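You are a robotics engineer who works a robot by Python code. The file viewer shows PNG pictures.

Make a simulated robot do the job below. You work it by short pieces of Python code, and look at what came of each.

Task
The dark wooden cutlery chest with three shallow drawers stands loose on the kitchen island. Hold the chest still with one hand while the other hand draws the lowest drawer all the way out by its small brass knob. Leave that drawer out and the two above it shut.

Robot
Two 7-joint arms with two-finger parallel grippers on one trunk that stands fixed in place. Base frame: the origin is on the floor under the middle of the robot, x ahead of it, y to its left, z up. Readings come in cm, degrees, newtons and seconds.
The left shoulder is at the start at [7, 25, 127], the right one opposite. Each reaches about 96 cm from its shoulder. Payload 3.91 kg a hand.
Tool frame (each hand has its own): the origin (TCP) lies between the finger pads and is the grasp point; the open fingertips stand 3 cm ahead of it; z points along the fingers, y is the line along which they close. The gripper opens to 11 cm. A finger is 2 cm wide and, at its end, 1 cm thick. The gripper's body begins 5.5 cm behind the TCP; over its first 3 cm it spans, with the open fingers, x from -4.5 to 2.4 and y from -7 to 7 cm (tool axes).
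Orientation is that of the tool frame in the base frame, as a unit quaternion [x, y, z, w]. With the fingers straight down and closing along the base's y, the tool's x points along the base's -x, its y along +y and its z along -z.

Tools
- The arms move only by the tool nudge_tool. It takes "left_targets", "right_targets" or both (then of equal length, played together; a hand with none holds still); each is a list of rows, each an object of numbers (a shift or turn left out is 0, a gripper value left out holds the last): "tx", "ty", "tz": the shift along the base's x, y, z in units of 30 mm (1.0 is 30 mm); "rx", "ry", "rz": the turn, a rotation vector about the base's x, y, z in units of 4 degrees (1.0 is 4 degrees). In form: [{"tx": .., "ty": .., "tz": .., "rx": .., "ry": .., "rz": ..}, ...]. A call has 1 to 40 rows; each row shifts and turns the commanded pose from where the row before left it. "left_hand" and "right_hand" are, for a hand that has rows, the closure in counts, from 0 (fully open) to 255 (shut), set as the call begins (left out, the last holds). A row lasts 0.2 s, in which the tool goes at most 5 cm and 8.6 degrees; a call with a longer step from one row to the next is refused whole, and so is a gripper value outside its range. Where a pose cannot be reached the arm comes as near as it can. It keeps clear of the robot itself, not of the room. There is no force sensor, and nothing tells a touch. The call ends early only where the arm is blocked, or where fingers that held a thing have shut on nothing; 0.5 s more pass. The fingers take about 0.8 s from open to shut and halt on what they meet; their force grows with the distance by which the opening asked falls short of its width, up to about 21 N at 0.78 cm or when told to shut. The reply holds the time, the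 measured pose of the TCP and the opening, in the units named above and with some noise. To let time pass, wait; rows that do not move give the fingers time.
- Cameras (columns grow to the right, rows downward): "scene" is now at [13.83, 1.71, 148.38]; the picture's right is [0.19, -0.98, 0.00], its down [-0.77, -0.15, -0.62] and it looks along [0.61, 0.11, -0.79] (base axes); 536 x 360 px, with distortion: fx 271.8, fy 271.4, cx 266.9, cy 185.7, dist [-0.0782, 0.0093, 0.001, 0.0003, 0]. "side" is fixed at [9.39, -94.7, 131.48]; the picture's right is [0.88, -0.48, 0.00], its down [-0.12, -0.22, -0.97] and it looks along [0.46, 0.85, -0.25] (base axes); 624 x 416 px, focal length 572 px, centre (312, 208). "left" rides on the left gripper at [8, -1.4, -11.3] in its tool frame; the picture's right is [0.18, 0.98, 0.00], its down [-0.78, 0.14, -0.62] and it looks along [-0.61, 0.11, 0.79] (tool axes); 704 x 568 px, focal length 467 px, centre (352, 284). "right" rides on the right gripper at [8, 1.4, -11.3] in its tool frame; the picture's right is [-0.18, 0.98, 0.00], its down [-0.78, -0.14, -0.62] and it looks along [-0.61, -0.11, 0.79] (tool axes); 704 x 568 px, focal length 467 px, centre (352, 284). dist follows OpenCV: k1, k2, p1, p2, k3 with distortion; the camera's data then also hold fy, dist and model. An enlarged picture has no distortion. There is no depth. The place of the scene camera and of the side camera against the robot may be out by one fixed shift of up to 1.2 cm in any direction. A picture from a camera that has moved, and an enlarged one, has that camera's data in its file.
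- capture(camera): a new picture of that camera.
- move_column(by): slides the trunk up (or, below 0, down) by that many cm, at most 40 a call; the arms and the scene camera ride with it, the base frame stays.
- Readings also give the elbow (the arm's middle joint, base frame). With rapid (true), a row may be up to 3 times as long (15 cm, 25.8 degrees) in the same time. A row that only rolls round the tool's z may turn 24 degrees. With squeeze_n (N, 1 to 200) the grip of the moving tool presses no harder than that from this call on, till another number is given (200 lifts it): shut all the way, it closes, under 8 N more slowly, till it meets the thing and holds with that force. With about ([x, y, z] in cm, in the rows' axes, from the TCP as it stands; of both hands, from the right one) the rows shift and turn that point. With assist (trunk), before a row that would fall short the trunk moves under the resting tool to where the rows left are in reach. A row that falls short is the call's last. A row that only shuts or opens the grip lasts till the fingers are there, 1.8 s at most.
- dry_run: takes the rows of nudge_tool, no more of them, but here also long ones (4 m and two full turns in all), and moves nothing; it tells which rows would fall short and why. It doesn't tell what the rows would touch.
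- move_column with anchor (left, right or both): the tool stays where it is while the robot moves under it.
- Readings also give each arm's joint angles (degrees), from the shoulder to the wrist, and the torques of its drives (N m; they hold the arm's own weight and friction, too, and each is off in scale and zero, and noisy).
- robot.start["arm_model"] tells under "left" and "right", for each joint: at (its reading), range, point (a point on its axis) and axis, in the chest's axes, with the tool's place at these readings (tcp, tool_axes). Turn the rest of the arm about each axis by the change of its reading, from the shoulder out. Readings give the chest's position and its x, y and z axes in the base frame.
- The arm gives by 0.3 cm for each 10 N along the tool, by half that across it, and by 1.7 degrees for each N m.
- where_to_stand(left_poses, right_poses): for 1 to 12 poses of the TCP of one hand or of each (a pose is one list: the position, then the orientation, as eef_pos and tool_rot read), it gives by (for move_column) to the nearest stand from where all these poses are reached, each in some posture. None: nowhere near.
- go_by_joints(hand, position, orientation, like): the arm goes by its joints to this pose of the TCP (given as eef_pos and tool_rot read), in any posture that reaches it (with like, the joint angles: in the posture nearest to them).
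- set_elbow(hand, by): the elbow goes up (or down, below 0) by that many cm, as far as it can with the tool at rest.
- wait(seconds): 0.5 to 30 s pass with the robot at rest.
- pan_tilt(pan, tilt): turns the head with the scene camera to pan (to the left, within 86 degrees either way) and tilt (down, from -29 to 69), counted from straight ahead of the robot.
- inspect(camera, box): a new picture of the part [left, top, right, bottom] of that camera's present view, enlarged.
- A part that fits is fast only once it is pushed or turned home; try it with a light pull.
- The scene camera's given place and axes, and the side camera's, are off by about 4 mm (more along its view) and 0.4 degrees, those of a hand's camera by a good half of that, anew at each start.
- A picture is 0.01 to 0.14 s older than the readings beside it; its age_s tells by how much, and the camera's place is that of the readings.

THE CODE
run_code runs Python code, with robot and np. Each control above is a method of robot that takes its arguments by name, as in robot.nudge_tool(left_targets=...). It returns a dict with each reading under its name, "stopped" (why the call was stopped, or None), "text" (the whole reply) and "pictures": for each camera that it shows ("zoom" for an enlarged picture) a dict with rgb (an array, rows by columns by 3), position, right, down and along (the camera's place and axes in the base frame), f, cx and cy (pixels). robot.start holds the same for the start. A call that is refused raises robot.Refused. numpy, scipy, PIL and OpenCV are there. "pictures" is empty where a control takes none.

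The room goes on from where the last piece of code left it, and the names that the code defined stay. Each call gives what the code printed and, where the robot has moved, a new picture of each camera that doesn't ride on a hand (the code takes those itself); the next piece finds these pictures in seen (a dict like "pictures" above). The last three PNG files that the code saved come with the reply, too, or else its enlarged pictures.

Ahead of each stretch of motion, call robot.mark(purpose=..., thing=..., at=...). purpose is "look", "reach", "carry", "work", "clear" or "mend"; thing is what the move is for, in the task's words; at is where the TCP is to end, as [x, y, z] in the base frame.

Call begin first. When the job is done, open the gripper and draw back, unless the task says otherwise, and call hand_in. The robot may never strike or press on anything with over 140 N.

Request:
begin()

```text
The code runs in /workdir/runs/start0.
time_s: 0.0
left_eef_pos: [54.31, 39.7, 115.55]
left_tool_rot: [0.001, 1.0, -0.001, -0.001]
left_grip_width: 11.03
left_joint angles: [64.2, 60.6, -44.1, 106.0, 83.6, -115.2, 39.0]
left_joint torques: [19.36, 7.83, 9.41, 2.03, 0.17, -0.03, 0.02]
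left_elbow: [26.23, 59.07, 119.08]
right_eef_pos: [63.79, -11.01, 119.1]
right_tool_rot: [0.0, 1.0, 0.0, -0.001]
right_grip_width: 10.98
right_joint angles: [89.9, 25.9, -72.8, 86.1, -91.4, 107.0, -120.1]
right_joint torques: [16.38, -0.12, 7.23, 0.13, -0.26, -0.32, -0.17]
right_elbow: [43.85, -40.83, 127.28]
trunk travel left (down, up): [-70.5, 23.5]
chest position: [0.6, 0.15, 126.89]
chest axes: [[1.0, 0.0, -0.0041], [0.0, 1.0, -0.001], [0.0041, 0.001, 1.0]]
head pan, tilt: [10.7, 51.7]
at 0 s; pictures: scene, side
```

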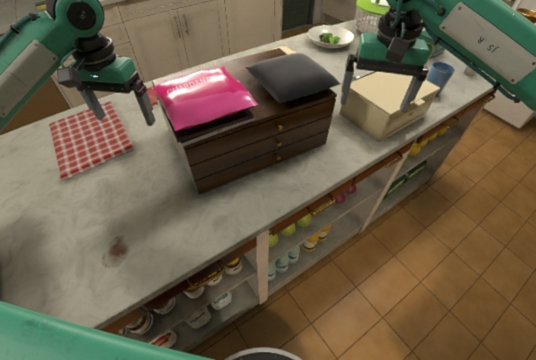

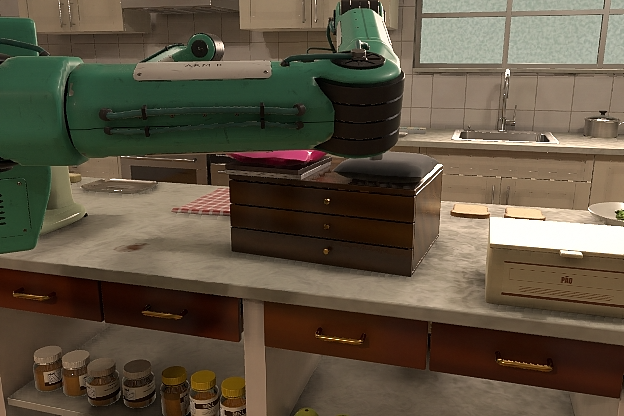

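```python
import json
from PIL import Image
print({k:(v if k not in('pictures','arm_model','text') else '') for k,v in robot.start.items()})
print(robot.start['arm_model'])
P=robot.start['pictures']
for k,p in P.items(): print(k,{a:b for a,b in p.items() if a!='rgb'})
z1=robot.inspect(camera='scene',box=[140,35,380,205])
z2=robot.inspect(camera='side',box=[215,135,455,295])
for z in (z1,z2):
    p=z['pictures']['zoom']; print(p['rgb'].shape,{a:b for a,b in p.items() if a!='rgb'})
```

```text
{'stopped': None, 'text': '', 'time_s': 0.0, 'left_eef_pos': [54.31, 39.7, 115.55], 'left_tool_rot': [0.001, 1.0, -0.001, -0.001], 'left_grip_width': 11.03, 'left_joint angles': [64.2, 60.6, -44.1, 106.0, 83.6, -115.2, 39.0], 'left_joint torques': [19.36, 7.83, 9.41, 2.03, 0.17, -0.03, 0.02], 'left_elbow': [26.23, 59.07, 119.08], 'right_eef_pos': [63.79, -11.01, 119.1], 'right_tool_rot': [0.0, 1.0, 0.0, -0.001], 'right_grip_width': 10.98, 'right_joint angles': [89.9, 25.9, -72.8, 86.1, -91.4, 107.0, -120.1], 'right_joint torques': [16.38, -0.12, 7.23, 0.13, -0.26, -0.32, -0.17], 'right_elbow': [43.85, -40.83, 127.28], 'trunk travel left (down, up)': [-70.5, 23.5], 'chest position': [0.6, 0.15, 126.89], 'chest axes': [[1.0, 0.0, -0.0041], [0.0, 1.0, -0.001], [0.0041, 0.001, 1.0]], 'head pan, tilt': [10.7, 51.7], 'pictures': '', 'arm_model': ''}
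{'left': {'at': [64.22, 60.56, -44.07, 106.0, 83.6, -115.16, 38.96], 'range': [[-66.0, 170.0], [-23.0, 147.0], [-147.0, 147.0], [2.0, 144.0], [-164.0, 164.0], [-115.0, 115.0], [-172.0, 172.0]], 'point': [[6.48, 17.31, 0.08], [6.48, 24.87, 0.09], [11.8, 35.32, -2.45], [25.93, 59.03, -7.59], [35.55, 53.78, -2.69], [53.19, 39.46, 8.13], [53.23, 39.46, 2.63]], 'axis': [[0.0, -1.0, -0.001], [0.4313, -0.0009, 0.9022], [-0.4435, -0.871, 0.2111], [0.2646, -0.3523, -0.8977], [-0.7009, 0.5691, -0.43], [-0.6287, -0.7776, -0.0044], [-0.0069, -0.0001, 1.0]], 'slides': [False, False, False, False, False, False, False], 'tcp': [53.32, 39.46, -10.87], 'tool_axes': [[-1.0, 0.0, -0.0069], [0.0, 1.0, 0.0001], [0.0069, 0.0001, -1.0]]}, 'right': {'at': [89.91, 25.95, -72.82, 86.13, -91.45, 107.01, -120.07], 'range': [[-66.0, 170.0], [-23.0, 147.0], [-147.0, 147.0], [2.0, 144.0], [-164.0, 164.0], [-115.0, 115.0], [-172.0, 172.0]], 'point': [[6.48, -17.57, 0.04], [6.48, -25.13, 0.03], [17.27, -30.38, 0.06], [43.28, -40.91, 0.7], [50.67, -32.11, 4.18], [62.67, -11.29, 11.65], [62.71, -11.29, 6.15]], 'axis': [[0.0, -1.0, -0.001], [0.0025, 0.001, -1.0], [0.8992, -0.4375, 0.0018], [-0.1317, -0.2666, 0.9548], [0.4771, 0.8272, 0.2968], [-0.8654, 0.5011, -0.0058], [0.0072, 0.0009, -1.0]], 'slides': [False, False, False, False, False, False, False], 'tcp': [62.81, -11.28, -7.35], 'tool_axes': [[-1.0, 0.0001, -0.0072], [0.0001, 1.0, 0.0009], [0.0072, 0.0009, -1.0]]}}
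scene {'position': array([ 13.83,   1.71, 148.38]), 'right': array([ 1.860e-01, -9.825e-01,  2.000e-04]), 'down': array([-0.7732, -0.1465, -0.617 ]), 'along': array([ 0.6063,  0.1146, -0.787 ]), 'f': 271.8, 'cx': 266.9, 'cy': 185.7, 'fy': 271.4, 'dist': array([-0.0782,  0.0093,  0.001 ,  0.0003,  0.    ]), 'model': 'radial', 'age_s': 0.04}
right {'position': array([ 55.84,  -9.71, 130.54]), 'right': array([ 0.1793,  0.9838, -0.0013]), 'down': array([ 0.776 , -0.1407,  0.6149]), 'along': array([ 0.6048, -0.1113, -0.7886]), 'f': 467.0, 'cx': 352.0, 'cy': 284.0, 'age_s': 0.022}
left {'position': array([ 46.06,  38.29, 126.83]), 'right': array([-0.1773,  0.9842, -0.0015]), 'down': array([0.7773, 0.141 , 0.6131]), 'along': array([ 0.6036,  0.1075, -0.79  ]), 'f': 467.0, 'cx': 352.0, 'cy': 284.0, 'age_s': 0.044}
side {'position': array([  9.39, -94.7 , 131.48]), 'right': array([ 0.8788, -0.4772,  0.    ]), 'down': array([-0.1197, -0.2204, -0.9681]), 'along': array([ 0.4619,  0.8507, -0.2508]), 'f': 571.5, 'cx': 312.0, 'cy': 208.0, 'age_s': 0.032}
(357, 536, 3) {'position': array([ 13.83,   1.71, 148.38]), 'right': array([ 1.860e-01, -9.825e-01,  2.000e-04]), 'down': array([-0.7732, -0.1465, -0.617 ]), 'along': array([ 0.6063,  0.1146, -0.787 ]), 'f': 547.2, 'cx': 283.1, 'cy': 317.8, 'age_s': 0.04}
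(416, 624, 3) {'position': array([  9.39, -94.7 , 131.48]), 'right': array([ 0.8788, -0.4772,  0.    ]), 'down': array([-0.1197, -0.2204, -0.9681]), 'along': array([ 0.4619,  0.8507, -0.2508]), 'f': 1485.8, 'cx': 252.2, 'cy': 189.8, 'age_s': 0.032}
at 0 s; pictures: 002_zoom.png, 003_zoom.png
```

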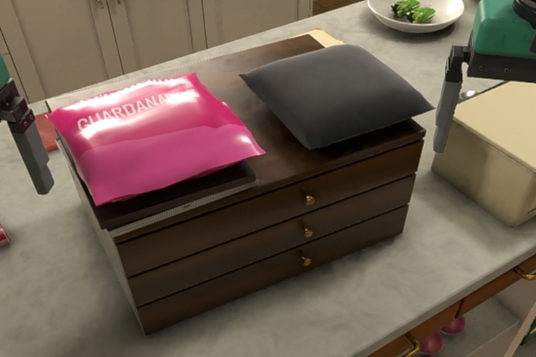

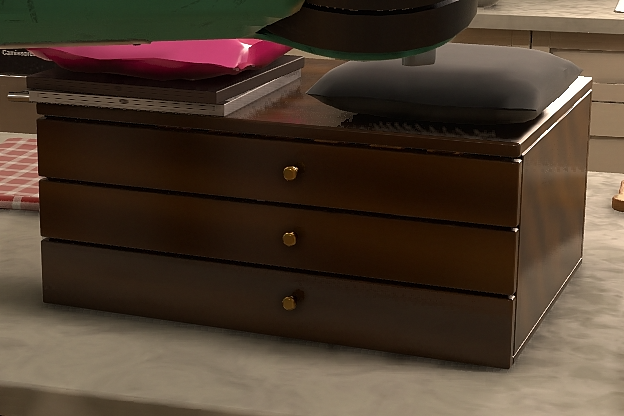

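```python
Z1=z1['pictures']['zoom'];Z2=z2['pictures']['zoom']
L0=robot.capture(camera='left')['pictures']['left'];R0=robot.capture(camera='right')['pictures']['right']
Image.fromarray(L0['rgb']).save('L0.png');Image.fromarray(R0['rgb']).save('R0.png')
S0=robot.capture(camera='scene')['pictures']['scene']
Image.fromarray(S0['rgb']).resize((1608,1080),Image.BICUBIC).save('S0.png')
```

```text
at 0 s; pictures: L0.png, R0.png, S0.png
```

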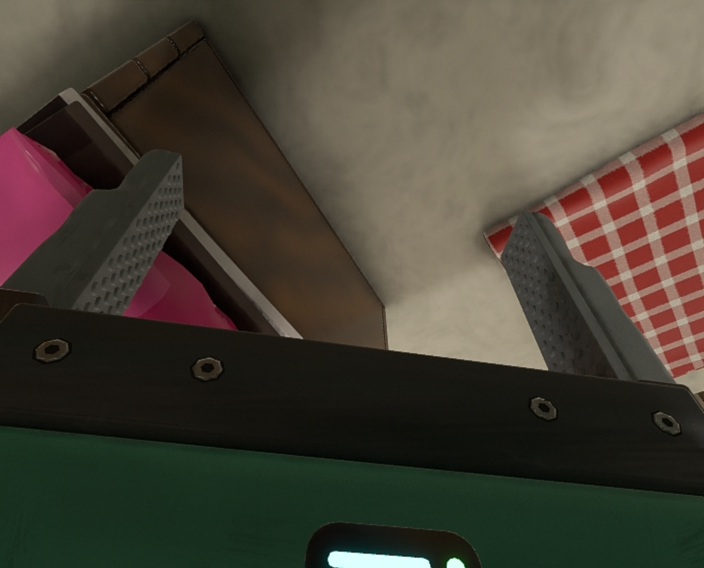

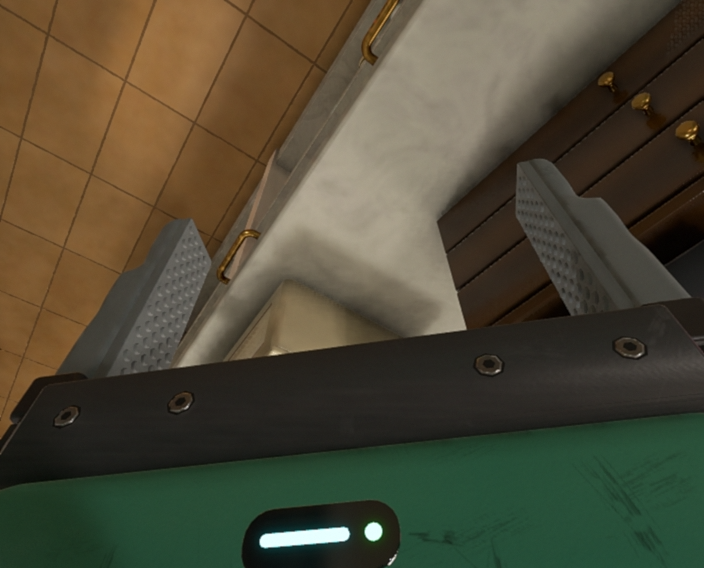

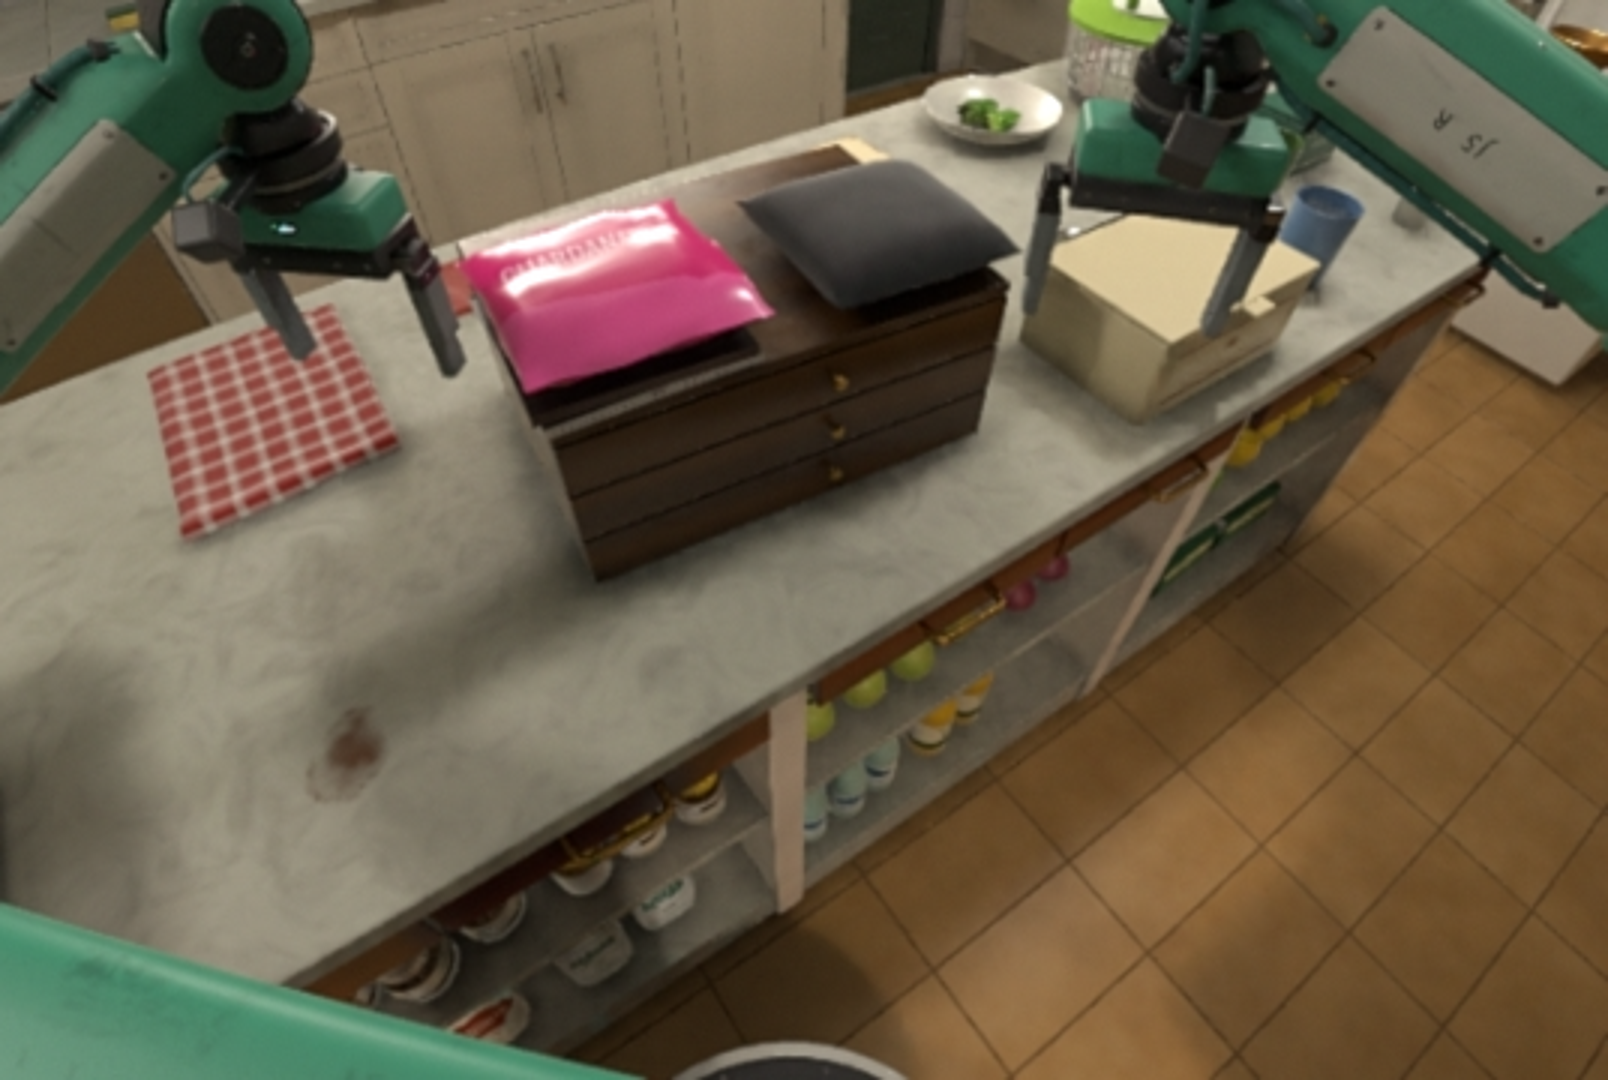

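```python
def zoom(cam,box,name=None,scale=2):
    p=robot.inspect(camera=cam,box=box)['pictures']['zoom']
    if name:
        im=Image.fromarray(p['rgb']); im=im.resize((im.width*scale,im.height*scale),Image.BICUBIC); im.save(name)
    return p
A=zoom('scene',[240,90,345,160],'A.png')
B=zoom('scene',[145,60,280,150],'B.png')
C=zoom('scene',[225,40,345,120],'C.png')
for p in (A,B,C): print(p['rgb'].shape,p['f'],p['cx'],p['cy'])
```

```text
(357, 536, 3) 1354.4 137.8 486.0
(357, 536, 3) 1026.6 481.3 492.7
(357, 536, 3) 1149.7 188.7 637.0
at 0 s; pictures: A.png, B.png, C.png
```

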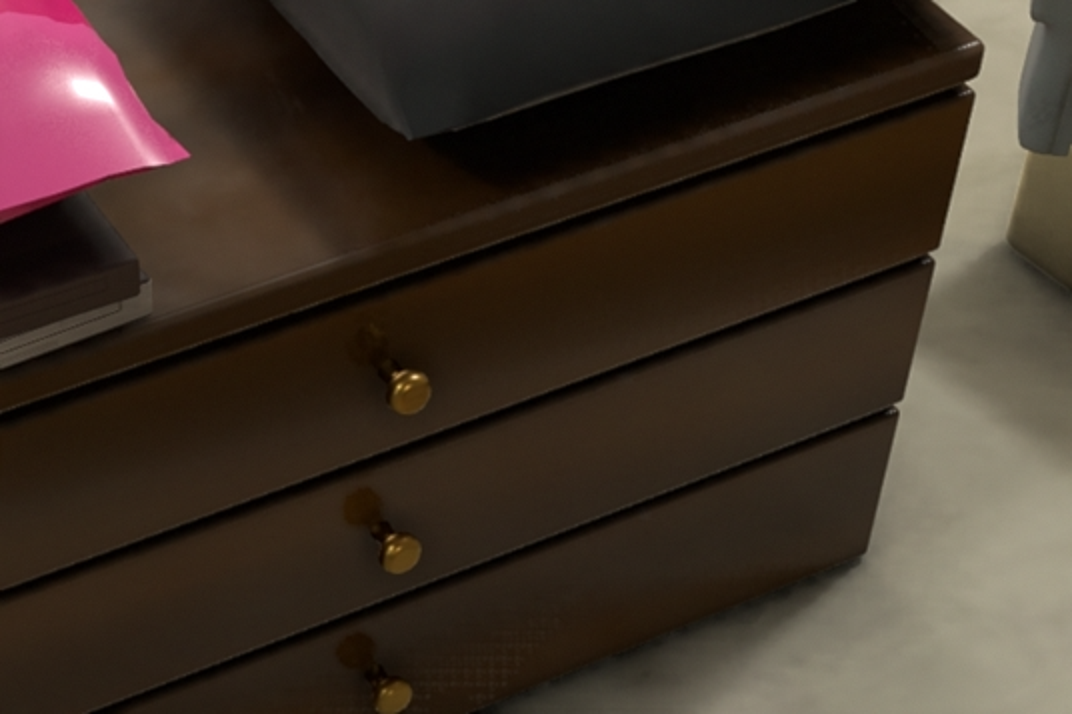

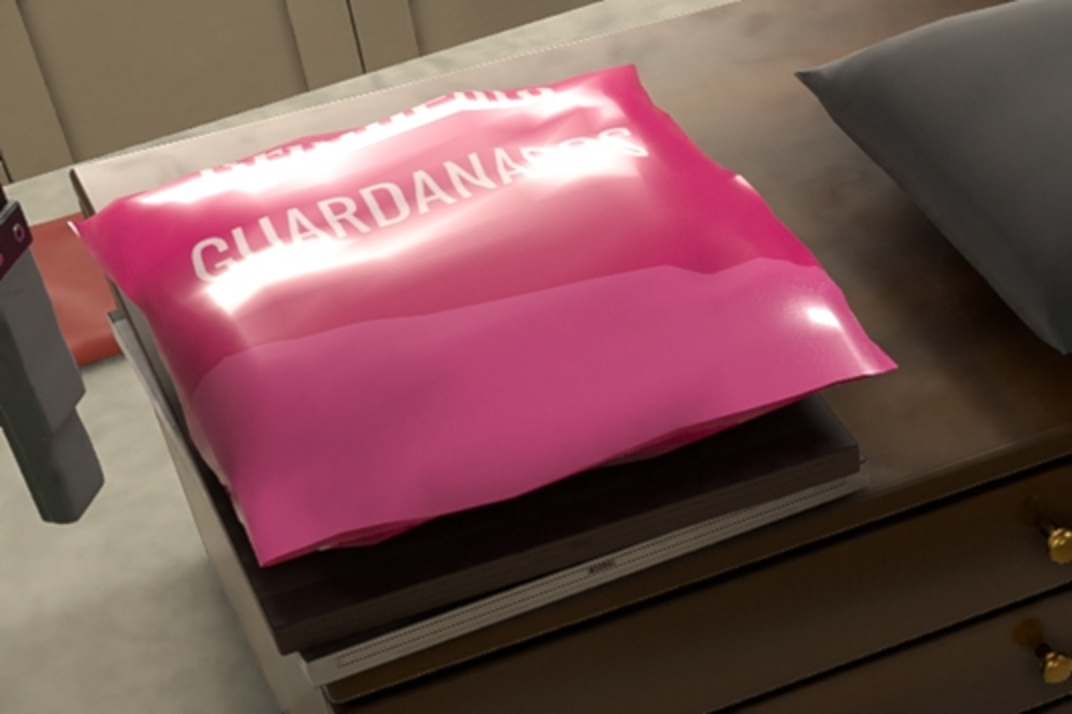

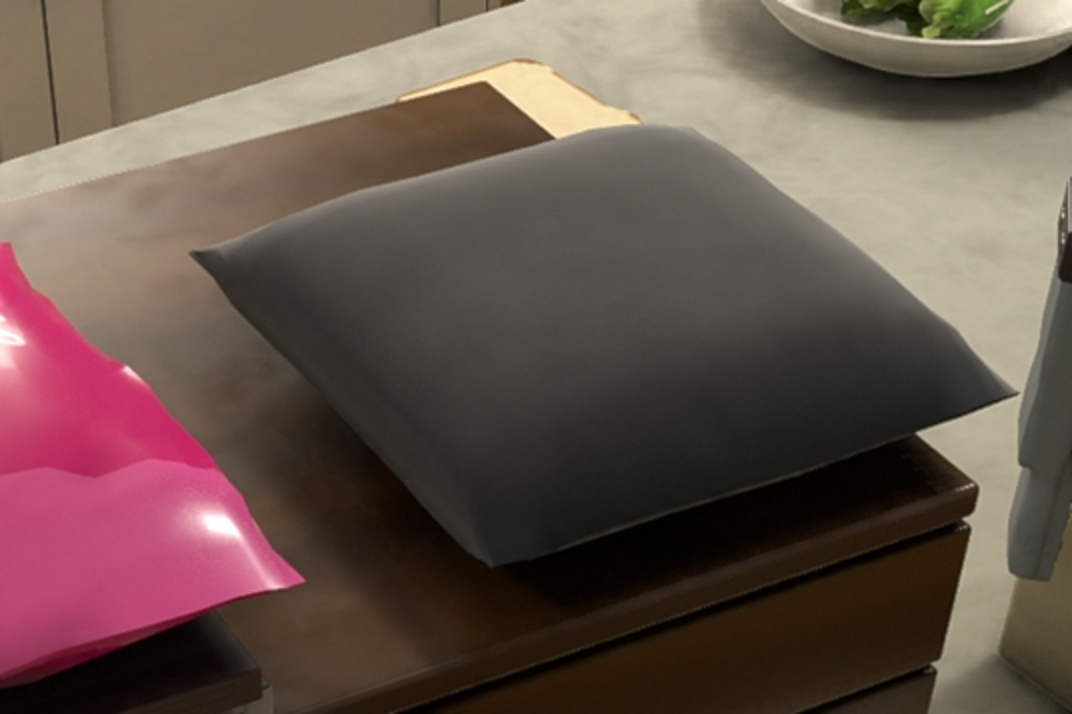

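```python
D=zoom('side',[220,140,340,220],'D.png')
E=zoom('side',[310,180,460,280],'E.png')
F=zoom('right',[520,20,704,168],'F.png',1)
for p in (D,E,F): print(p['rgb'].shape,p['f'],p['cx'],p['cy'])
```

```text
(416, 624, 3) 2971.7 478.4 353.6
(416, 624, 3) 2377.3 8.3 116.5
(568, 704, 3) 1786.9 -642.8 1011.0
at 0 s; pictures: D.png, E.png, F.png
```

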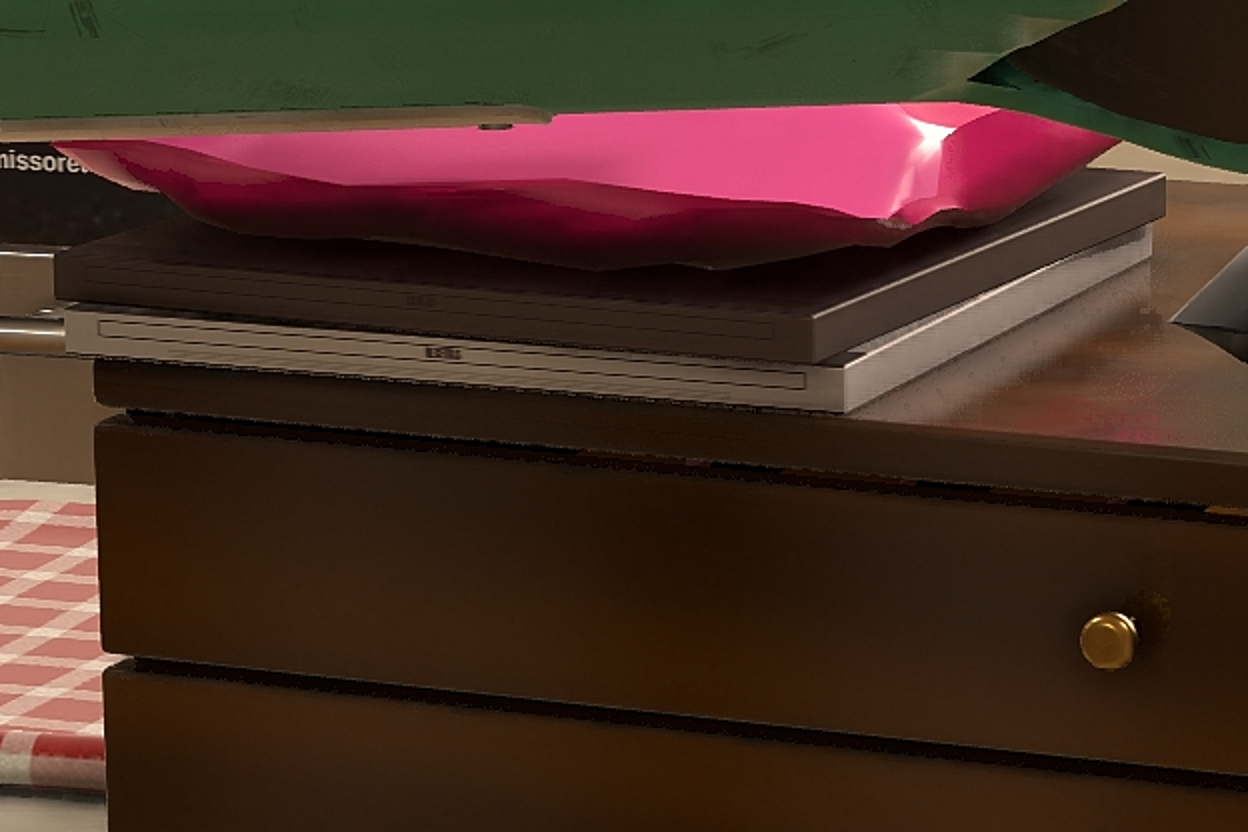

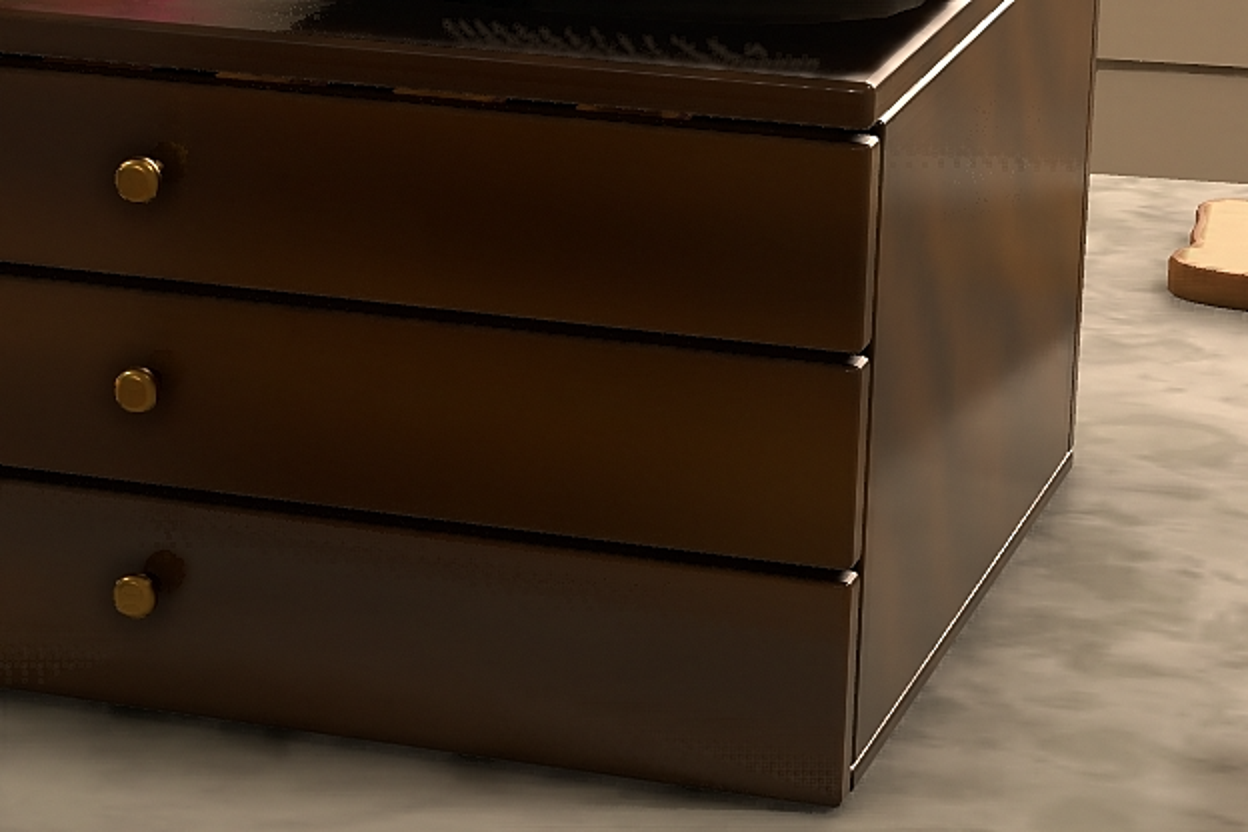

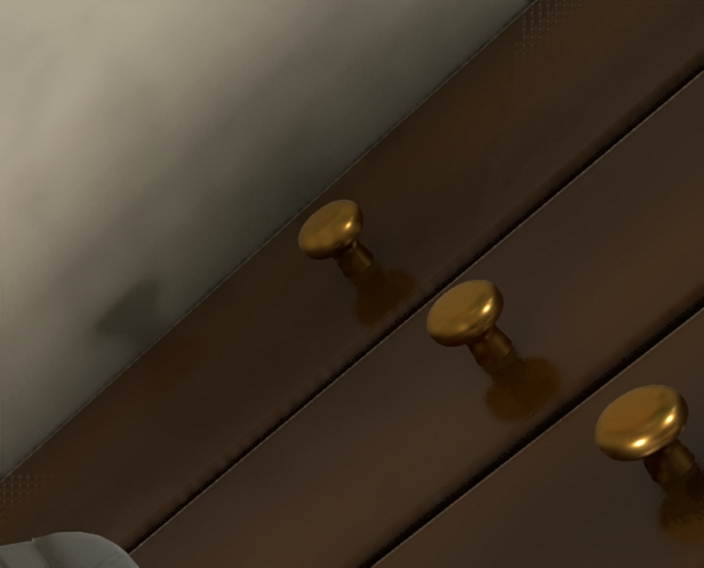

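```python
import cv2
np.set_printoptions(precision=2,suppress=True)
def ray(p,u,v,s=1):
    u=(u+0.5)/s-0.5 if s!=1 else u; v=(v+0.5)/s-0.5 if s!=1 else v
    if 'dist' in p:
        K=np.array([[p['f'],0,p['cx']],[0,p['fy'],p['cy']],[0,0,1]])
        x,y=cv2.undistortPoints(np.array([[[u,v]]],float),K,p['dist'])[0,0]
    else: x=(u-p['cx'])/p['f'];y=(v-p['cy'])/p['f']
    d=p['along']+x*p['right']+y*p['down']
    return np.array(p['position']),d/np.linalg.norm(d)
def tri(*rs):
    M=np.zeros((3,3));b=np.zeros(3)
    for o,d in rs:
        Q=np.eye(3)-np.outer(d,d);M+=Q;b+=Q@o
    x=np.linalg.solve(M,b)
    return x,np.array([np.linalg.norm(np.cross(x-o,d)) for o,d in rs])
def onz(r,z):
    o,d=r;return o+d*(z-o[2])/d[2]
def proj(p,X):
    q=np.array(X,float)-p['position'];x=q@p['right']/(q@p['along']);y=q@p['down']/(q@p['along'])
    if 'dist' in p:
        k1,k2,p1,p2,k3=p['dist'];r2=x*x+y*y;s=1+k1*r2+k2*r2*r2
        x,y=x*s+2*p1*x*y+p2*(r2+2*x*x),y*s+p1*(r2+2*y*y)+2*p2*x*y
    return np.array([p['cx']+p['f']*x,p['cy']+p.get('fy',p['f'])*y])
pts={
'k1':[ray(A,409,392,2),ray(E,138,180,2),ray(F,641,422)],
'k2':[ray(A,400,553,2),ray(E,136,390,2),ray(F,465,313)],
'k3':[ray(A,393,695,2),ray(E,134,596,2),ray(F,331,229)],
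'TFR':[ray(A,982,45,2),ray(E,873,84,2)],
'BFR':[ray(A,866,553,2),ray(E,842,806,2),ray(R0,438,220)],
'BFL':[ray(Z1,146,335),ray(Z2,43,302),ray(L0,195,19)],
'TFL':[ray(B,325,686,2),ray(D,94,361,2),ray(L0,82,93)],
'TBR':[ray(C,486,81,2),ray(Z2,591,77)],
'bookFR':[ray(B,868,486,2),ray(D,845,412,2)],
'book2FRtop':[ray(B,858,445,2),ray(D,813,317,2)],
'cushFL':[ray(C,492,566,2),ray(Z2,307,92)],
'cushFR':[ray(C,1018,394,2),ray(Z2,537,111)],
'pinkFR':[ray(B,898,367,2),ray(D,885,223,2)],
'pinkFL':[ray(B,261,566,2),ray(D,52,144,2)],
}
T={}
for k,r in pts.items():
    T[k],e=tri(*r);print(k,T[k],e)
    if len(r)==3: print('    ',tri(r[0],r[1])[0],tri(r[0],r[2])[0],tri(r[1],r[2])[0])
```

```text
k1 [ 69.33   8.73 101.97] [0.12 0.2  0.24]
     [ 69.08   8.63 102.03] [ 69.6    8.77 101.76] [ 69.43   8.88 101.93]
k2 [69.32  8.73 96.28] [0.11 0.2  0.25]
     [69.06  8.66 96.36] [69.65  8.79 95.93] [69.38  8.8  96.28]
k3 [69.29  8.7  90.6 ] [0.08 0.21 0.24]
     [69.06  8.66 90.69] [69.64  8.77 90.2 ] [69.33  8.73 90.62]
TFR [ 81.84  -5.05 105.85] [0.04 0.04]
BFR [82.04 -5.15 87.06] [0.16 0.14 0.27]
     [81.87 -5.1  87.06] [82.88 -5.18 86.11] [82.03 -5.21 87.18]
BFL [53.97 28.07 87.63] [0.44 0.33 0.34]
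     [54.49 28.77 87.11] [53.52 28.1  88.61] [53.92 27.73 87.45]
TFL [ 53.99  28.12 106.06] [0.35 0.34 0.26]
     [ 54.47  28.76 105.7 ] [ 53.59  28.19 106.55] [ 54.04  27.77 105.91]
TBR [106.36  14.86 105.88] [0.01 0.01]
bookFR [ 66.11  14.73 106.01] [0. 0.]
book2FRtop [ 65.42  14.83 108.11] [0.02 0.02]
cushFL [ 70.88   9.12 108.54] [0.03 0.03]
cushFR [ 82.89  -5.73 108.49] [0.03 0.03]
pinkFR [ 66.62  13.76 110.22] [0.08 0.08]
pinkFL [ 53.9   29.17 110.61] [0.02 0.02]
at 0 s; pictures: none, as the robot has not moved
```

```python
from scipy.spatial.transform import Rotation as Rot, Slerp
st=robot.start
def totool(p,u,v,pos,q,yplane,s=1):
    o,d=ray(p,u,v,s);R=Rot.from_quat(q).as_matrix();o=R.T@(o-np.array(pos));d=R.T@d
    return o+d*(yplane-o[1])/d[1]
for uv in [(517,163),(516,213),(570,315),(605,308)]: print(totool(R0,*uv,st['right_eef_pos'],st['right_tool_rot'],5.49))
for uv in [(192,219),(211,262),(165,368),(112,375)]: print(totool(R0,*uv,st['right_eef_pos'],st['right_tool_rot'],-5.49))
u=T['TFR']-np.array([54.47,28.76,105.7]);u[2]=0;print(np.linalg.norm(u));u/=np.linalg.norm(u);n=np.array([-u[1],u[0],0]);print(u,n,np.degrees(np.arctan2(n[1],n[0])))
d=T['TBR']-T['TFR'];print(np.degrees(np.arctan2(d[1],d[0])))
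O=(T['TFR']+np.array([54.47,28.76,105.7]))/2;O[2]=0
def loc(X): X=np.array(X)-O;return np.array([X@u,X@n,X[2]])
for k in T: print(k,loc(T[k]))
print('counter edge',[loc(onz(ray(S0,*uv,3),87.0)) for uv in [(290,975),(800,675),(1240,410)]])
print('box',[loc(onz(ray(S0,*uv,3),87.0)) for uv in [(1022,338),(1140,422),(1275,345)]])
print('cushion BL',loc(onz(ray(C,191,253,2),108.5)),'pinkBR',loc(onz(ray(B,635,65,2),110.3)))
# drawer gap line direction from right hand camera
a=onz(ray(F,132,552),93.4);b=onz(ray(F,703,68),93.4);d=a-b;print(a,b,np.degrees(np.arctan2(d[0],-d[1])))
G=zoom('scene',[40,10,175,130],'G.png');H=zoom('scene',[325,5,460,120],'H.png')
```

```text
[0.77 5.49 3.13]
[-1.07  5.49  3.03]
[-1.2   5.49 -2.18]
[ 0.46  5.49 -3.78]
[ 1.05 -5.49  2.4 ]
[-0.74 -5.49  2.37]
[-0.65 -5.49 -2.77]
[ 0.96 -5.49 -4.4 ]
43.496382949535935
[ 0.63 -0.78  0.  ] [0.78 0.63 0.  ] 38.9944457684843
39.0763223975692
k1 [  3.17  -1.06 101.97]
k2 [ 3.16 -1.07 96.28]
k3 [ 3.17 -1.1  90.6 ]
TFR [ 21.75  -0.   105.85]
BFR [21.95  0.09 87.06]
BFL [-21.53  -0.83  87.63]
TFL [-21.55  -0.78 106.06]
TBR [ 21.7   31.58 105.88]
bookFR [ -3.52   0.22 106.01]
book2FRtop [ -4.03  -0.25 108.11]
cushFL [  3.84   0.39 108.54]
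cushFR [ 22.94   0.39 108.49]
pinkFR [ -2.45   0.   110.22]
pinkFL [-22.43  -0.18 110.61]
counter edge [array([-53.22, -22.12,  87.  ]), array([ -9.68, -17.44,  87.  ]), array([ 51.2 , -10.97,  87.  ])]
box [array([36.79, 11.33, 87.  ]), array([39.14, -7.07, 87.  ]), array([64.97, -4.33, 87.  ])]
cushion BL [  3.75  20.57 108.5 ] pinkBR [ -2.5   20.79 110.3 ]
[74.79  4.07 93.4 ] [66.85 13.76 93.4 ] 39.333415242924545
at 0 s; pictures: G.png, H.png
```

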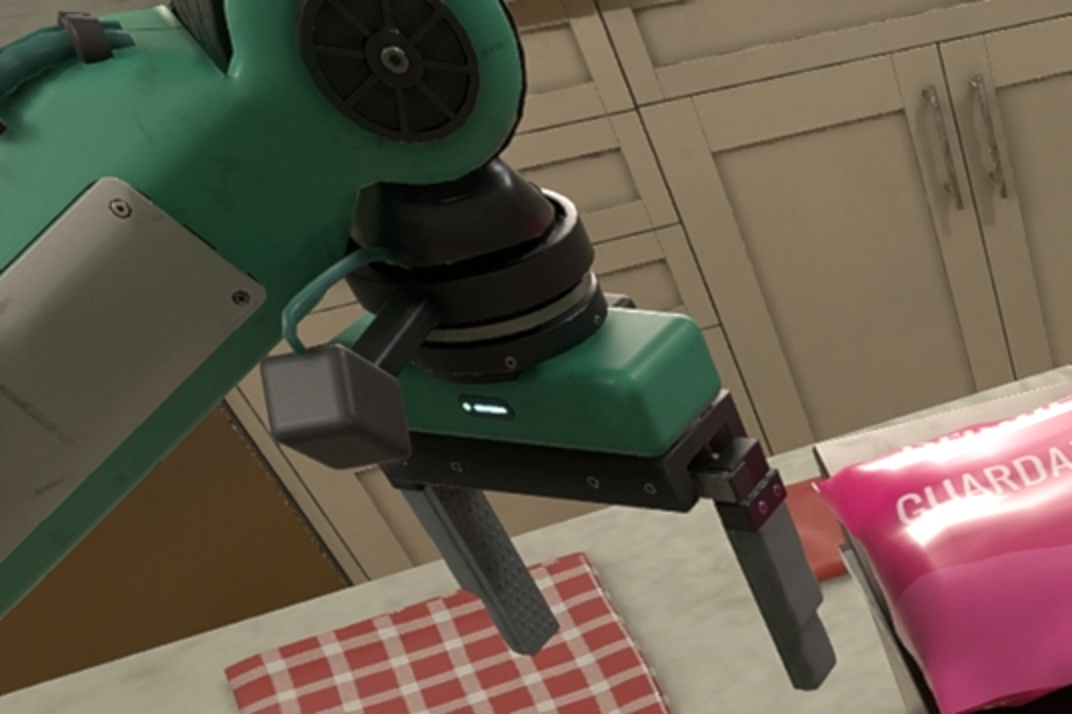

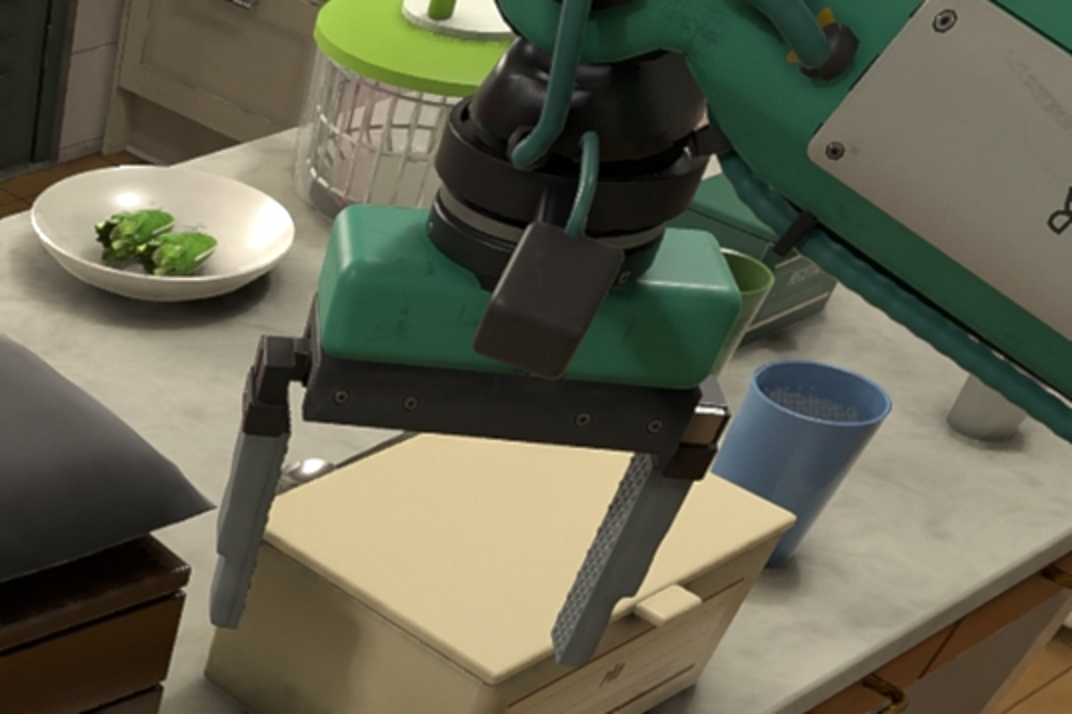

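```python
print('head/reflection',loc(onz(ray(F,465,313),96.28)),loc(onz(ray(F,522,388),96.28)),loc(onz(ray(F,331,229),90.6)),loc(onz(ray(F,385,297),90.6)))
print('dia',np.linalg.norm(onz(ray(F,429,333),96.28)-onz(ray(F,500,291),96.28)))
ez=np.array([0,0,1.]);yaw=np.radians(39.1);n=np.array([np.cos(yaw),np.sin(yaw),0]);u=np.array([n[1],-n[0],0])
def W(a,b,z): return O+a*u+b*n+z*ez
def frame(x,z): return Rot.from_matrix(np.c_[x,np.cross(z,x),z])
th=np.radians(38)
RR=frame(-n*np.sin(th)-ez*np.cos(th),n*np.cos(th)-ez*np.sin(th))
RL=frame(-u,-ez)
def rows(ps,Rs):
    out=[]
    for i in range(1,len(ps)):
        d=(ps[i]-ps[i-1])/3;r=(Rs[i]*Rs[i-1].inv()).as_rotvec(degrees=True)/4
        out.append(dict(zip(['tx','ty','tz','rx','ry','rz'],map(float,[*d,*r]))))
    return out
from scipy.special import comb
def bez(cp,Ra,Rb,N):
    t=np.linspace(0,1,N+1);s=0.25*t+0.75*(3*t*t-2*t**3);k=len(cp)-1
    ps=[sum(comb(k,i)*x**i*(1-x)**(k-i)*np.array(cp[i],float) for i in range(k+1)) for x in s]
    sl=Slerp([0,1],Rot.concatenate([Ra,Rb]))
    return ps,[sl(min(x,1)) for x in s]
K=T['k3'].copy()
Gp=K-RR.apply([-0.36,0,2.36]);print('grasp',Gp)
preR=Gp-5*n+0.8*ez
preL=W(0.6,9,112.0)
pl=np.array(st['left_eef_pos']);pr=np.array(st['right_eef_pos'])
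psL,RsL=bez([pl,pl+7*ez+1*u,preL+13*ez+1*u,preL+8*ez,preL],Rot.from_quat(st['left_tool_rot']),RL,18)
psR,RsR=bez([pr,preR-4*n+8*ez,preR],Rot.from_quat(st['right_tool_rot']),RR,18)
for a,b in zip(psL,psR): print(loc(a),loc(b))
rl=rows(psL,RsL);rr=rows(psR,RsR)
print(robot.dry_run(left_targets=rl,right_targets=rr)['text'])
ext=[preR,Gp]+[Gp-n*d for d in range(3,31,3)]
extl=[preL]+[W(0.6,9,108.2)]*(len(ext)-1)
print(robot.dry_run(left_targets=rl+rows(extl,[RL]*len(ext)),right_targets=rr+rows(ext,[RR]*len(ext)))['text'])
```

```text
head/reflection [ 3.34 -0.87 96.28] [ 3.34  1.26 96.28] [ 3.36 -0.95 90.6 ] [ 3.35  1.19 90.6 ]
dia 1.2813933697880706
grasp [67.68  7.39 91.77]
[-30.34   6.82 115.55] [ 14.99 -17.81 119.1 ]
[-30.18   6.82 116.11] [ 14.51 -17.58 118.34]
[-29.65   6.85 116.97] [ 13.76 -17.21 117.15]
[-28.47   6.92 118.  ] [ 12.8  -16.73 115.6 ]
[-26.48   7.06 119.1 ] [ 11.71 -16.16 113.77]
[-23.64   7.25 120.15] [ 10.53 -15.51 111.75]
[-20.11   7.49 121.02] [  9.33 -14.81 109.62]
[-16.16   7.77 121.61] [  8.17 -14.08 107.44]
[-12.16   8.05 121.87] [  7.09 -13.33 105.28]
[ -8.44   8.32 121.73] [  6.12 -12.59 103.2 ]
[ -5.3    8.55 121.21] [  5.29 -11.87 101.24]
[ -2.87   8.73 120.33] [  4.61 -11.18  99.44]
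[ -1.2    8.85 119.16] [  4.08 -10.53  97.83]
[ -0.18   8.93 117.8 ] [ 3.69 -9.95 96.41]
[  0.34   8.97 116.34] [ 3.43 -9.43 95.21]
[  0.54   8.99 114.93] [ 3.28 -8.98 94.23]
[  0.6    9.   113.66] [ 3.2  -8.62 93.46]
[  0.6    9.   112.65] [ 3.17 -8.35 92.9 ]
[  0.6   9.  112. ] [ 3.16 -8.19 92.57]
every row is in reach
every row is in reach
at 0 s; pictures: scene, side
```

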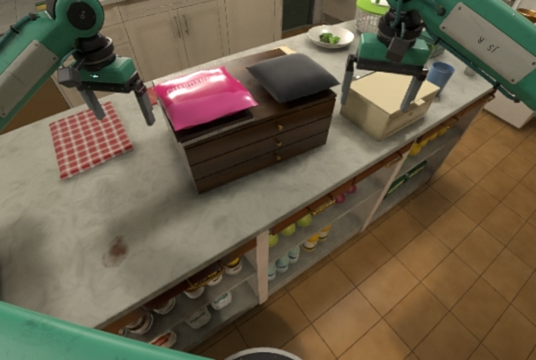

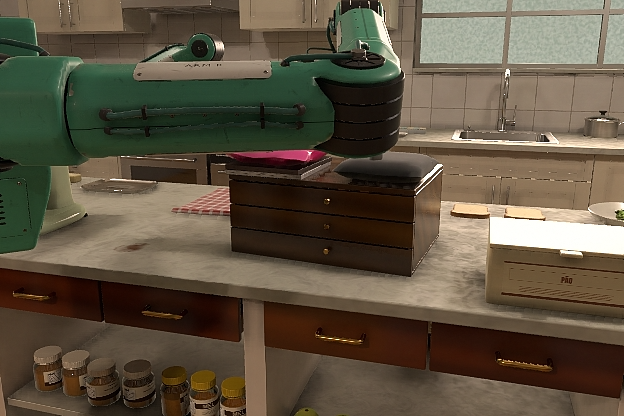

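```python
robot.mark(purpose='reach',thing='top of the cutlery chest (left hand) and brass knob of the lowest drawer (right hand)',at=[float(x) for x in preR])
r=robot.nudge_tool(left_targets=rl,right_targets=rr,left_hand=255,right_hand=170)
print(r['text'])
cl=preL.copy();cr=preR.copy()
print(loc(r['left_eef_pos']),loc(r['right_eef_pos']),RL.as_quat(),RR.as_quat())
L1=robot.capture(camera='left')['pictures']['left'];R1=robot.capture(camera='right')['pictures']['right']
Image.fromarray(L1['rgb']).save('L1.png');Image.fromarray(R1['rgb']).save('R1.png')
r1=r
```

```text
time_s: 4.8
left_eef_pos: [75.32, 16.93, 112.19]
left_tool_rot: [0.429, 0.903, -0.001, 0.001]
left_grip_width: 0.0
left_joint angles: [92.2, 22.3, -85.8, 61.2, 89.2, -95.1, -11.9]
left_joint torques: [32.02, 1.23, 9.25, 1.09, 0.21, -0.11, 0.05]
left_elbow: [44.68, 38.4, 128.13]
right_eef_pos: [63.61, 4.0, 92.66]
right_tool_rot: [-0.301, 0.847, 0.146, 0.413]
right_grip_width: 3.62
right_joint angles: [63.0, 25.2, -89.0, 98.4, -156.6, 44.9, -125.2]
right_joint torques: [13.6, -0.14, 7.38, 4.92, -0.59, -0.67, -0.13]
right_elbow: [40.12, -40.16, 109.8]
left joints allow a turn about the tool's z of: [160.0, -180.0]
right joints allow a turn about the tool's z of: [360.0, -80.0]
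trunk travel left (down, up): [-70.5, 23.5]
chest position: [0.81, 0.01, 126.6]
chest axes: [[1.0, 0.0, -0.0047], [0.0, 1.0, -0.0003], [0.0047, 0.0003, 1.0]]
head pan, tilt: [10.7, 51.7]
[  0.58   8.76 112.19] [ 3.23 -8.48 92.66] [ 0.43  0.9  -0.    0.  ] [-0.3   0.85  0.15  0.41]
at 5 s; pictures: scene, side, L1.png, R1.png
```

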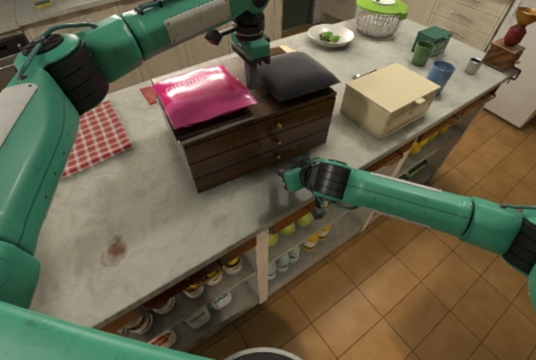

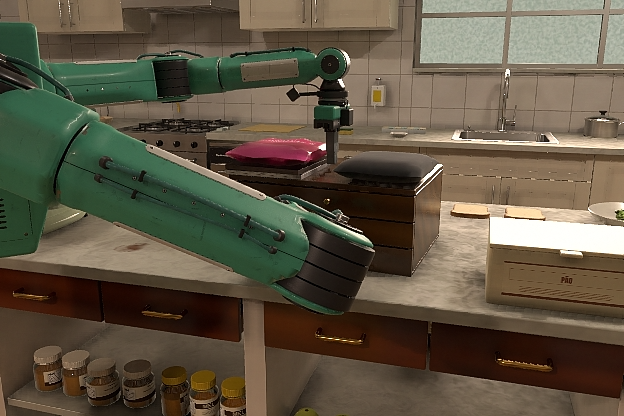

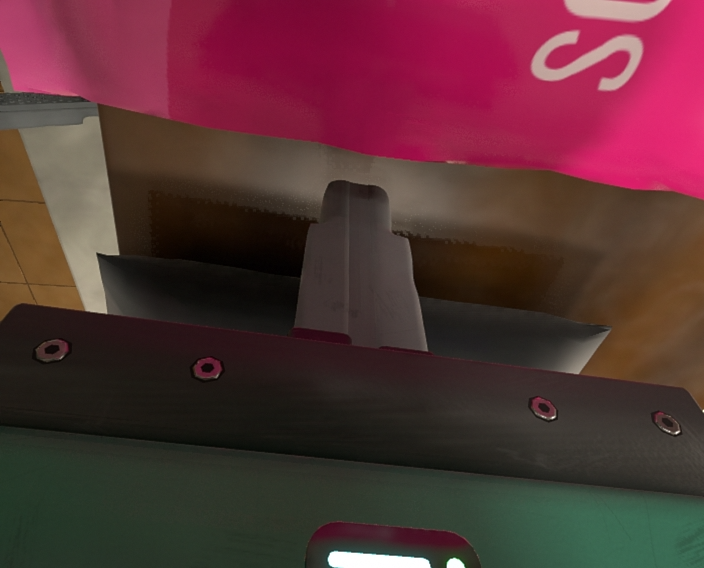

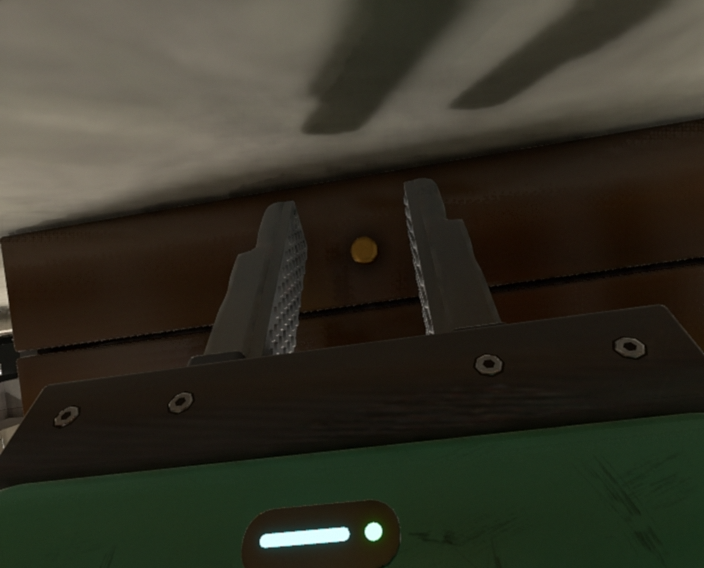

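```python
F2=zoom('right',[265,165,451,315],'F2.png',1)
A2=zoom('scene',[240,130,330,190],'A2.png')
D2=zoom('side',[280,120,384,190],'D2.png')
print(F2['position'],F2['f'])
```

```text
[52.01 -3.67 93.4 ] 1767.6
at 5 s; pictures: F2.png, A2.png, D2.png
```

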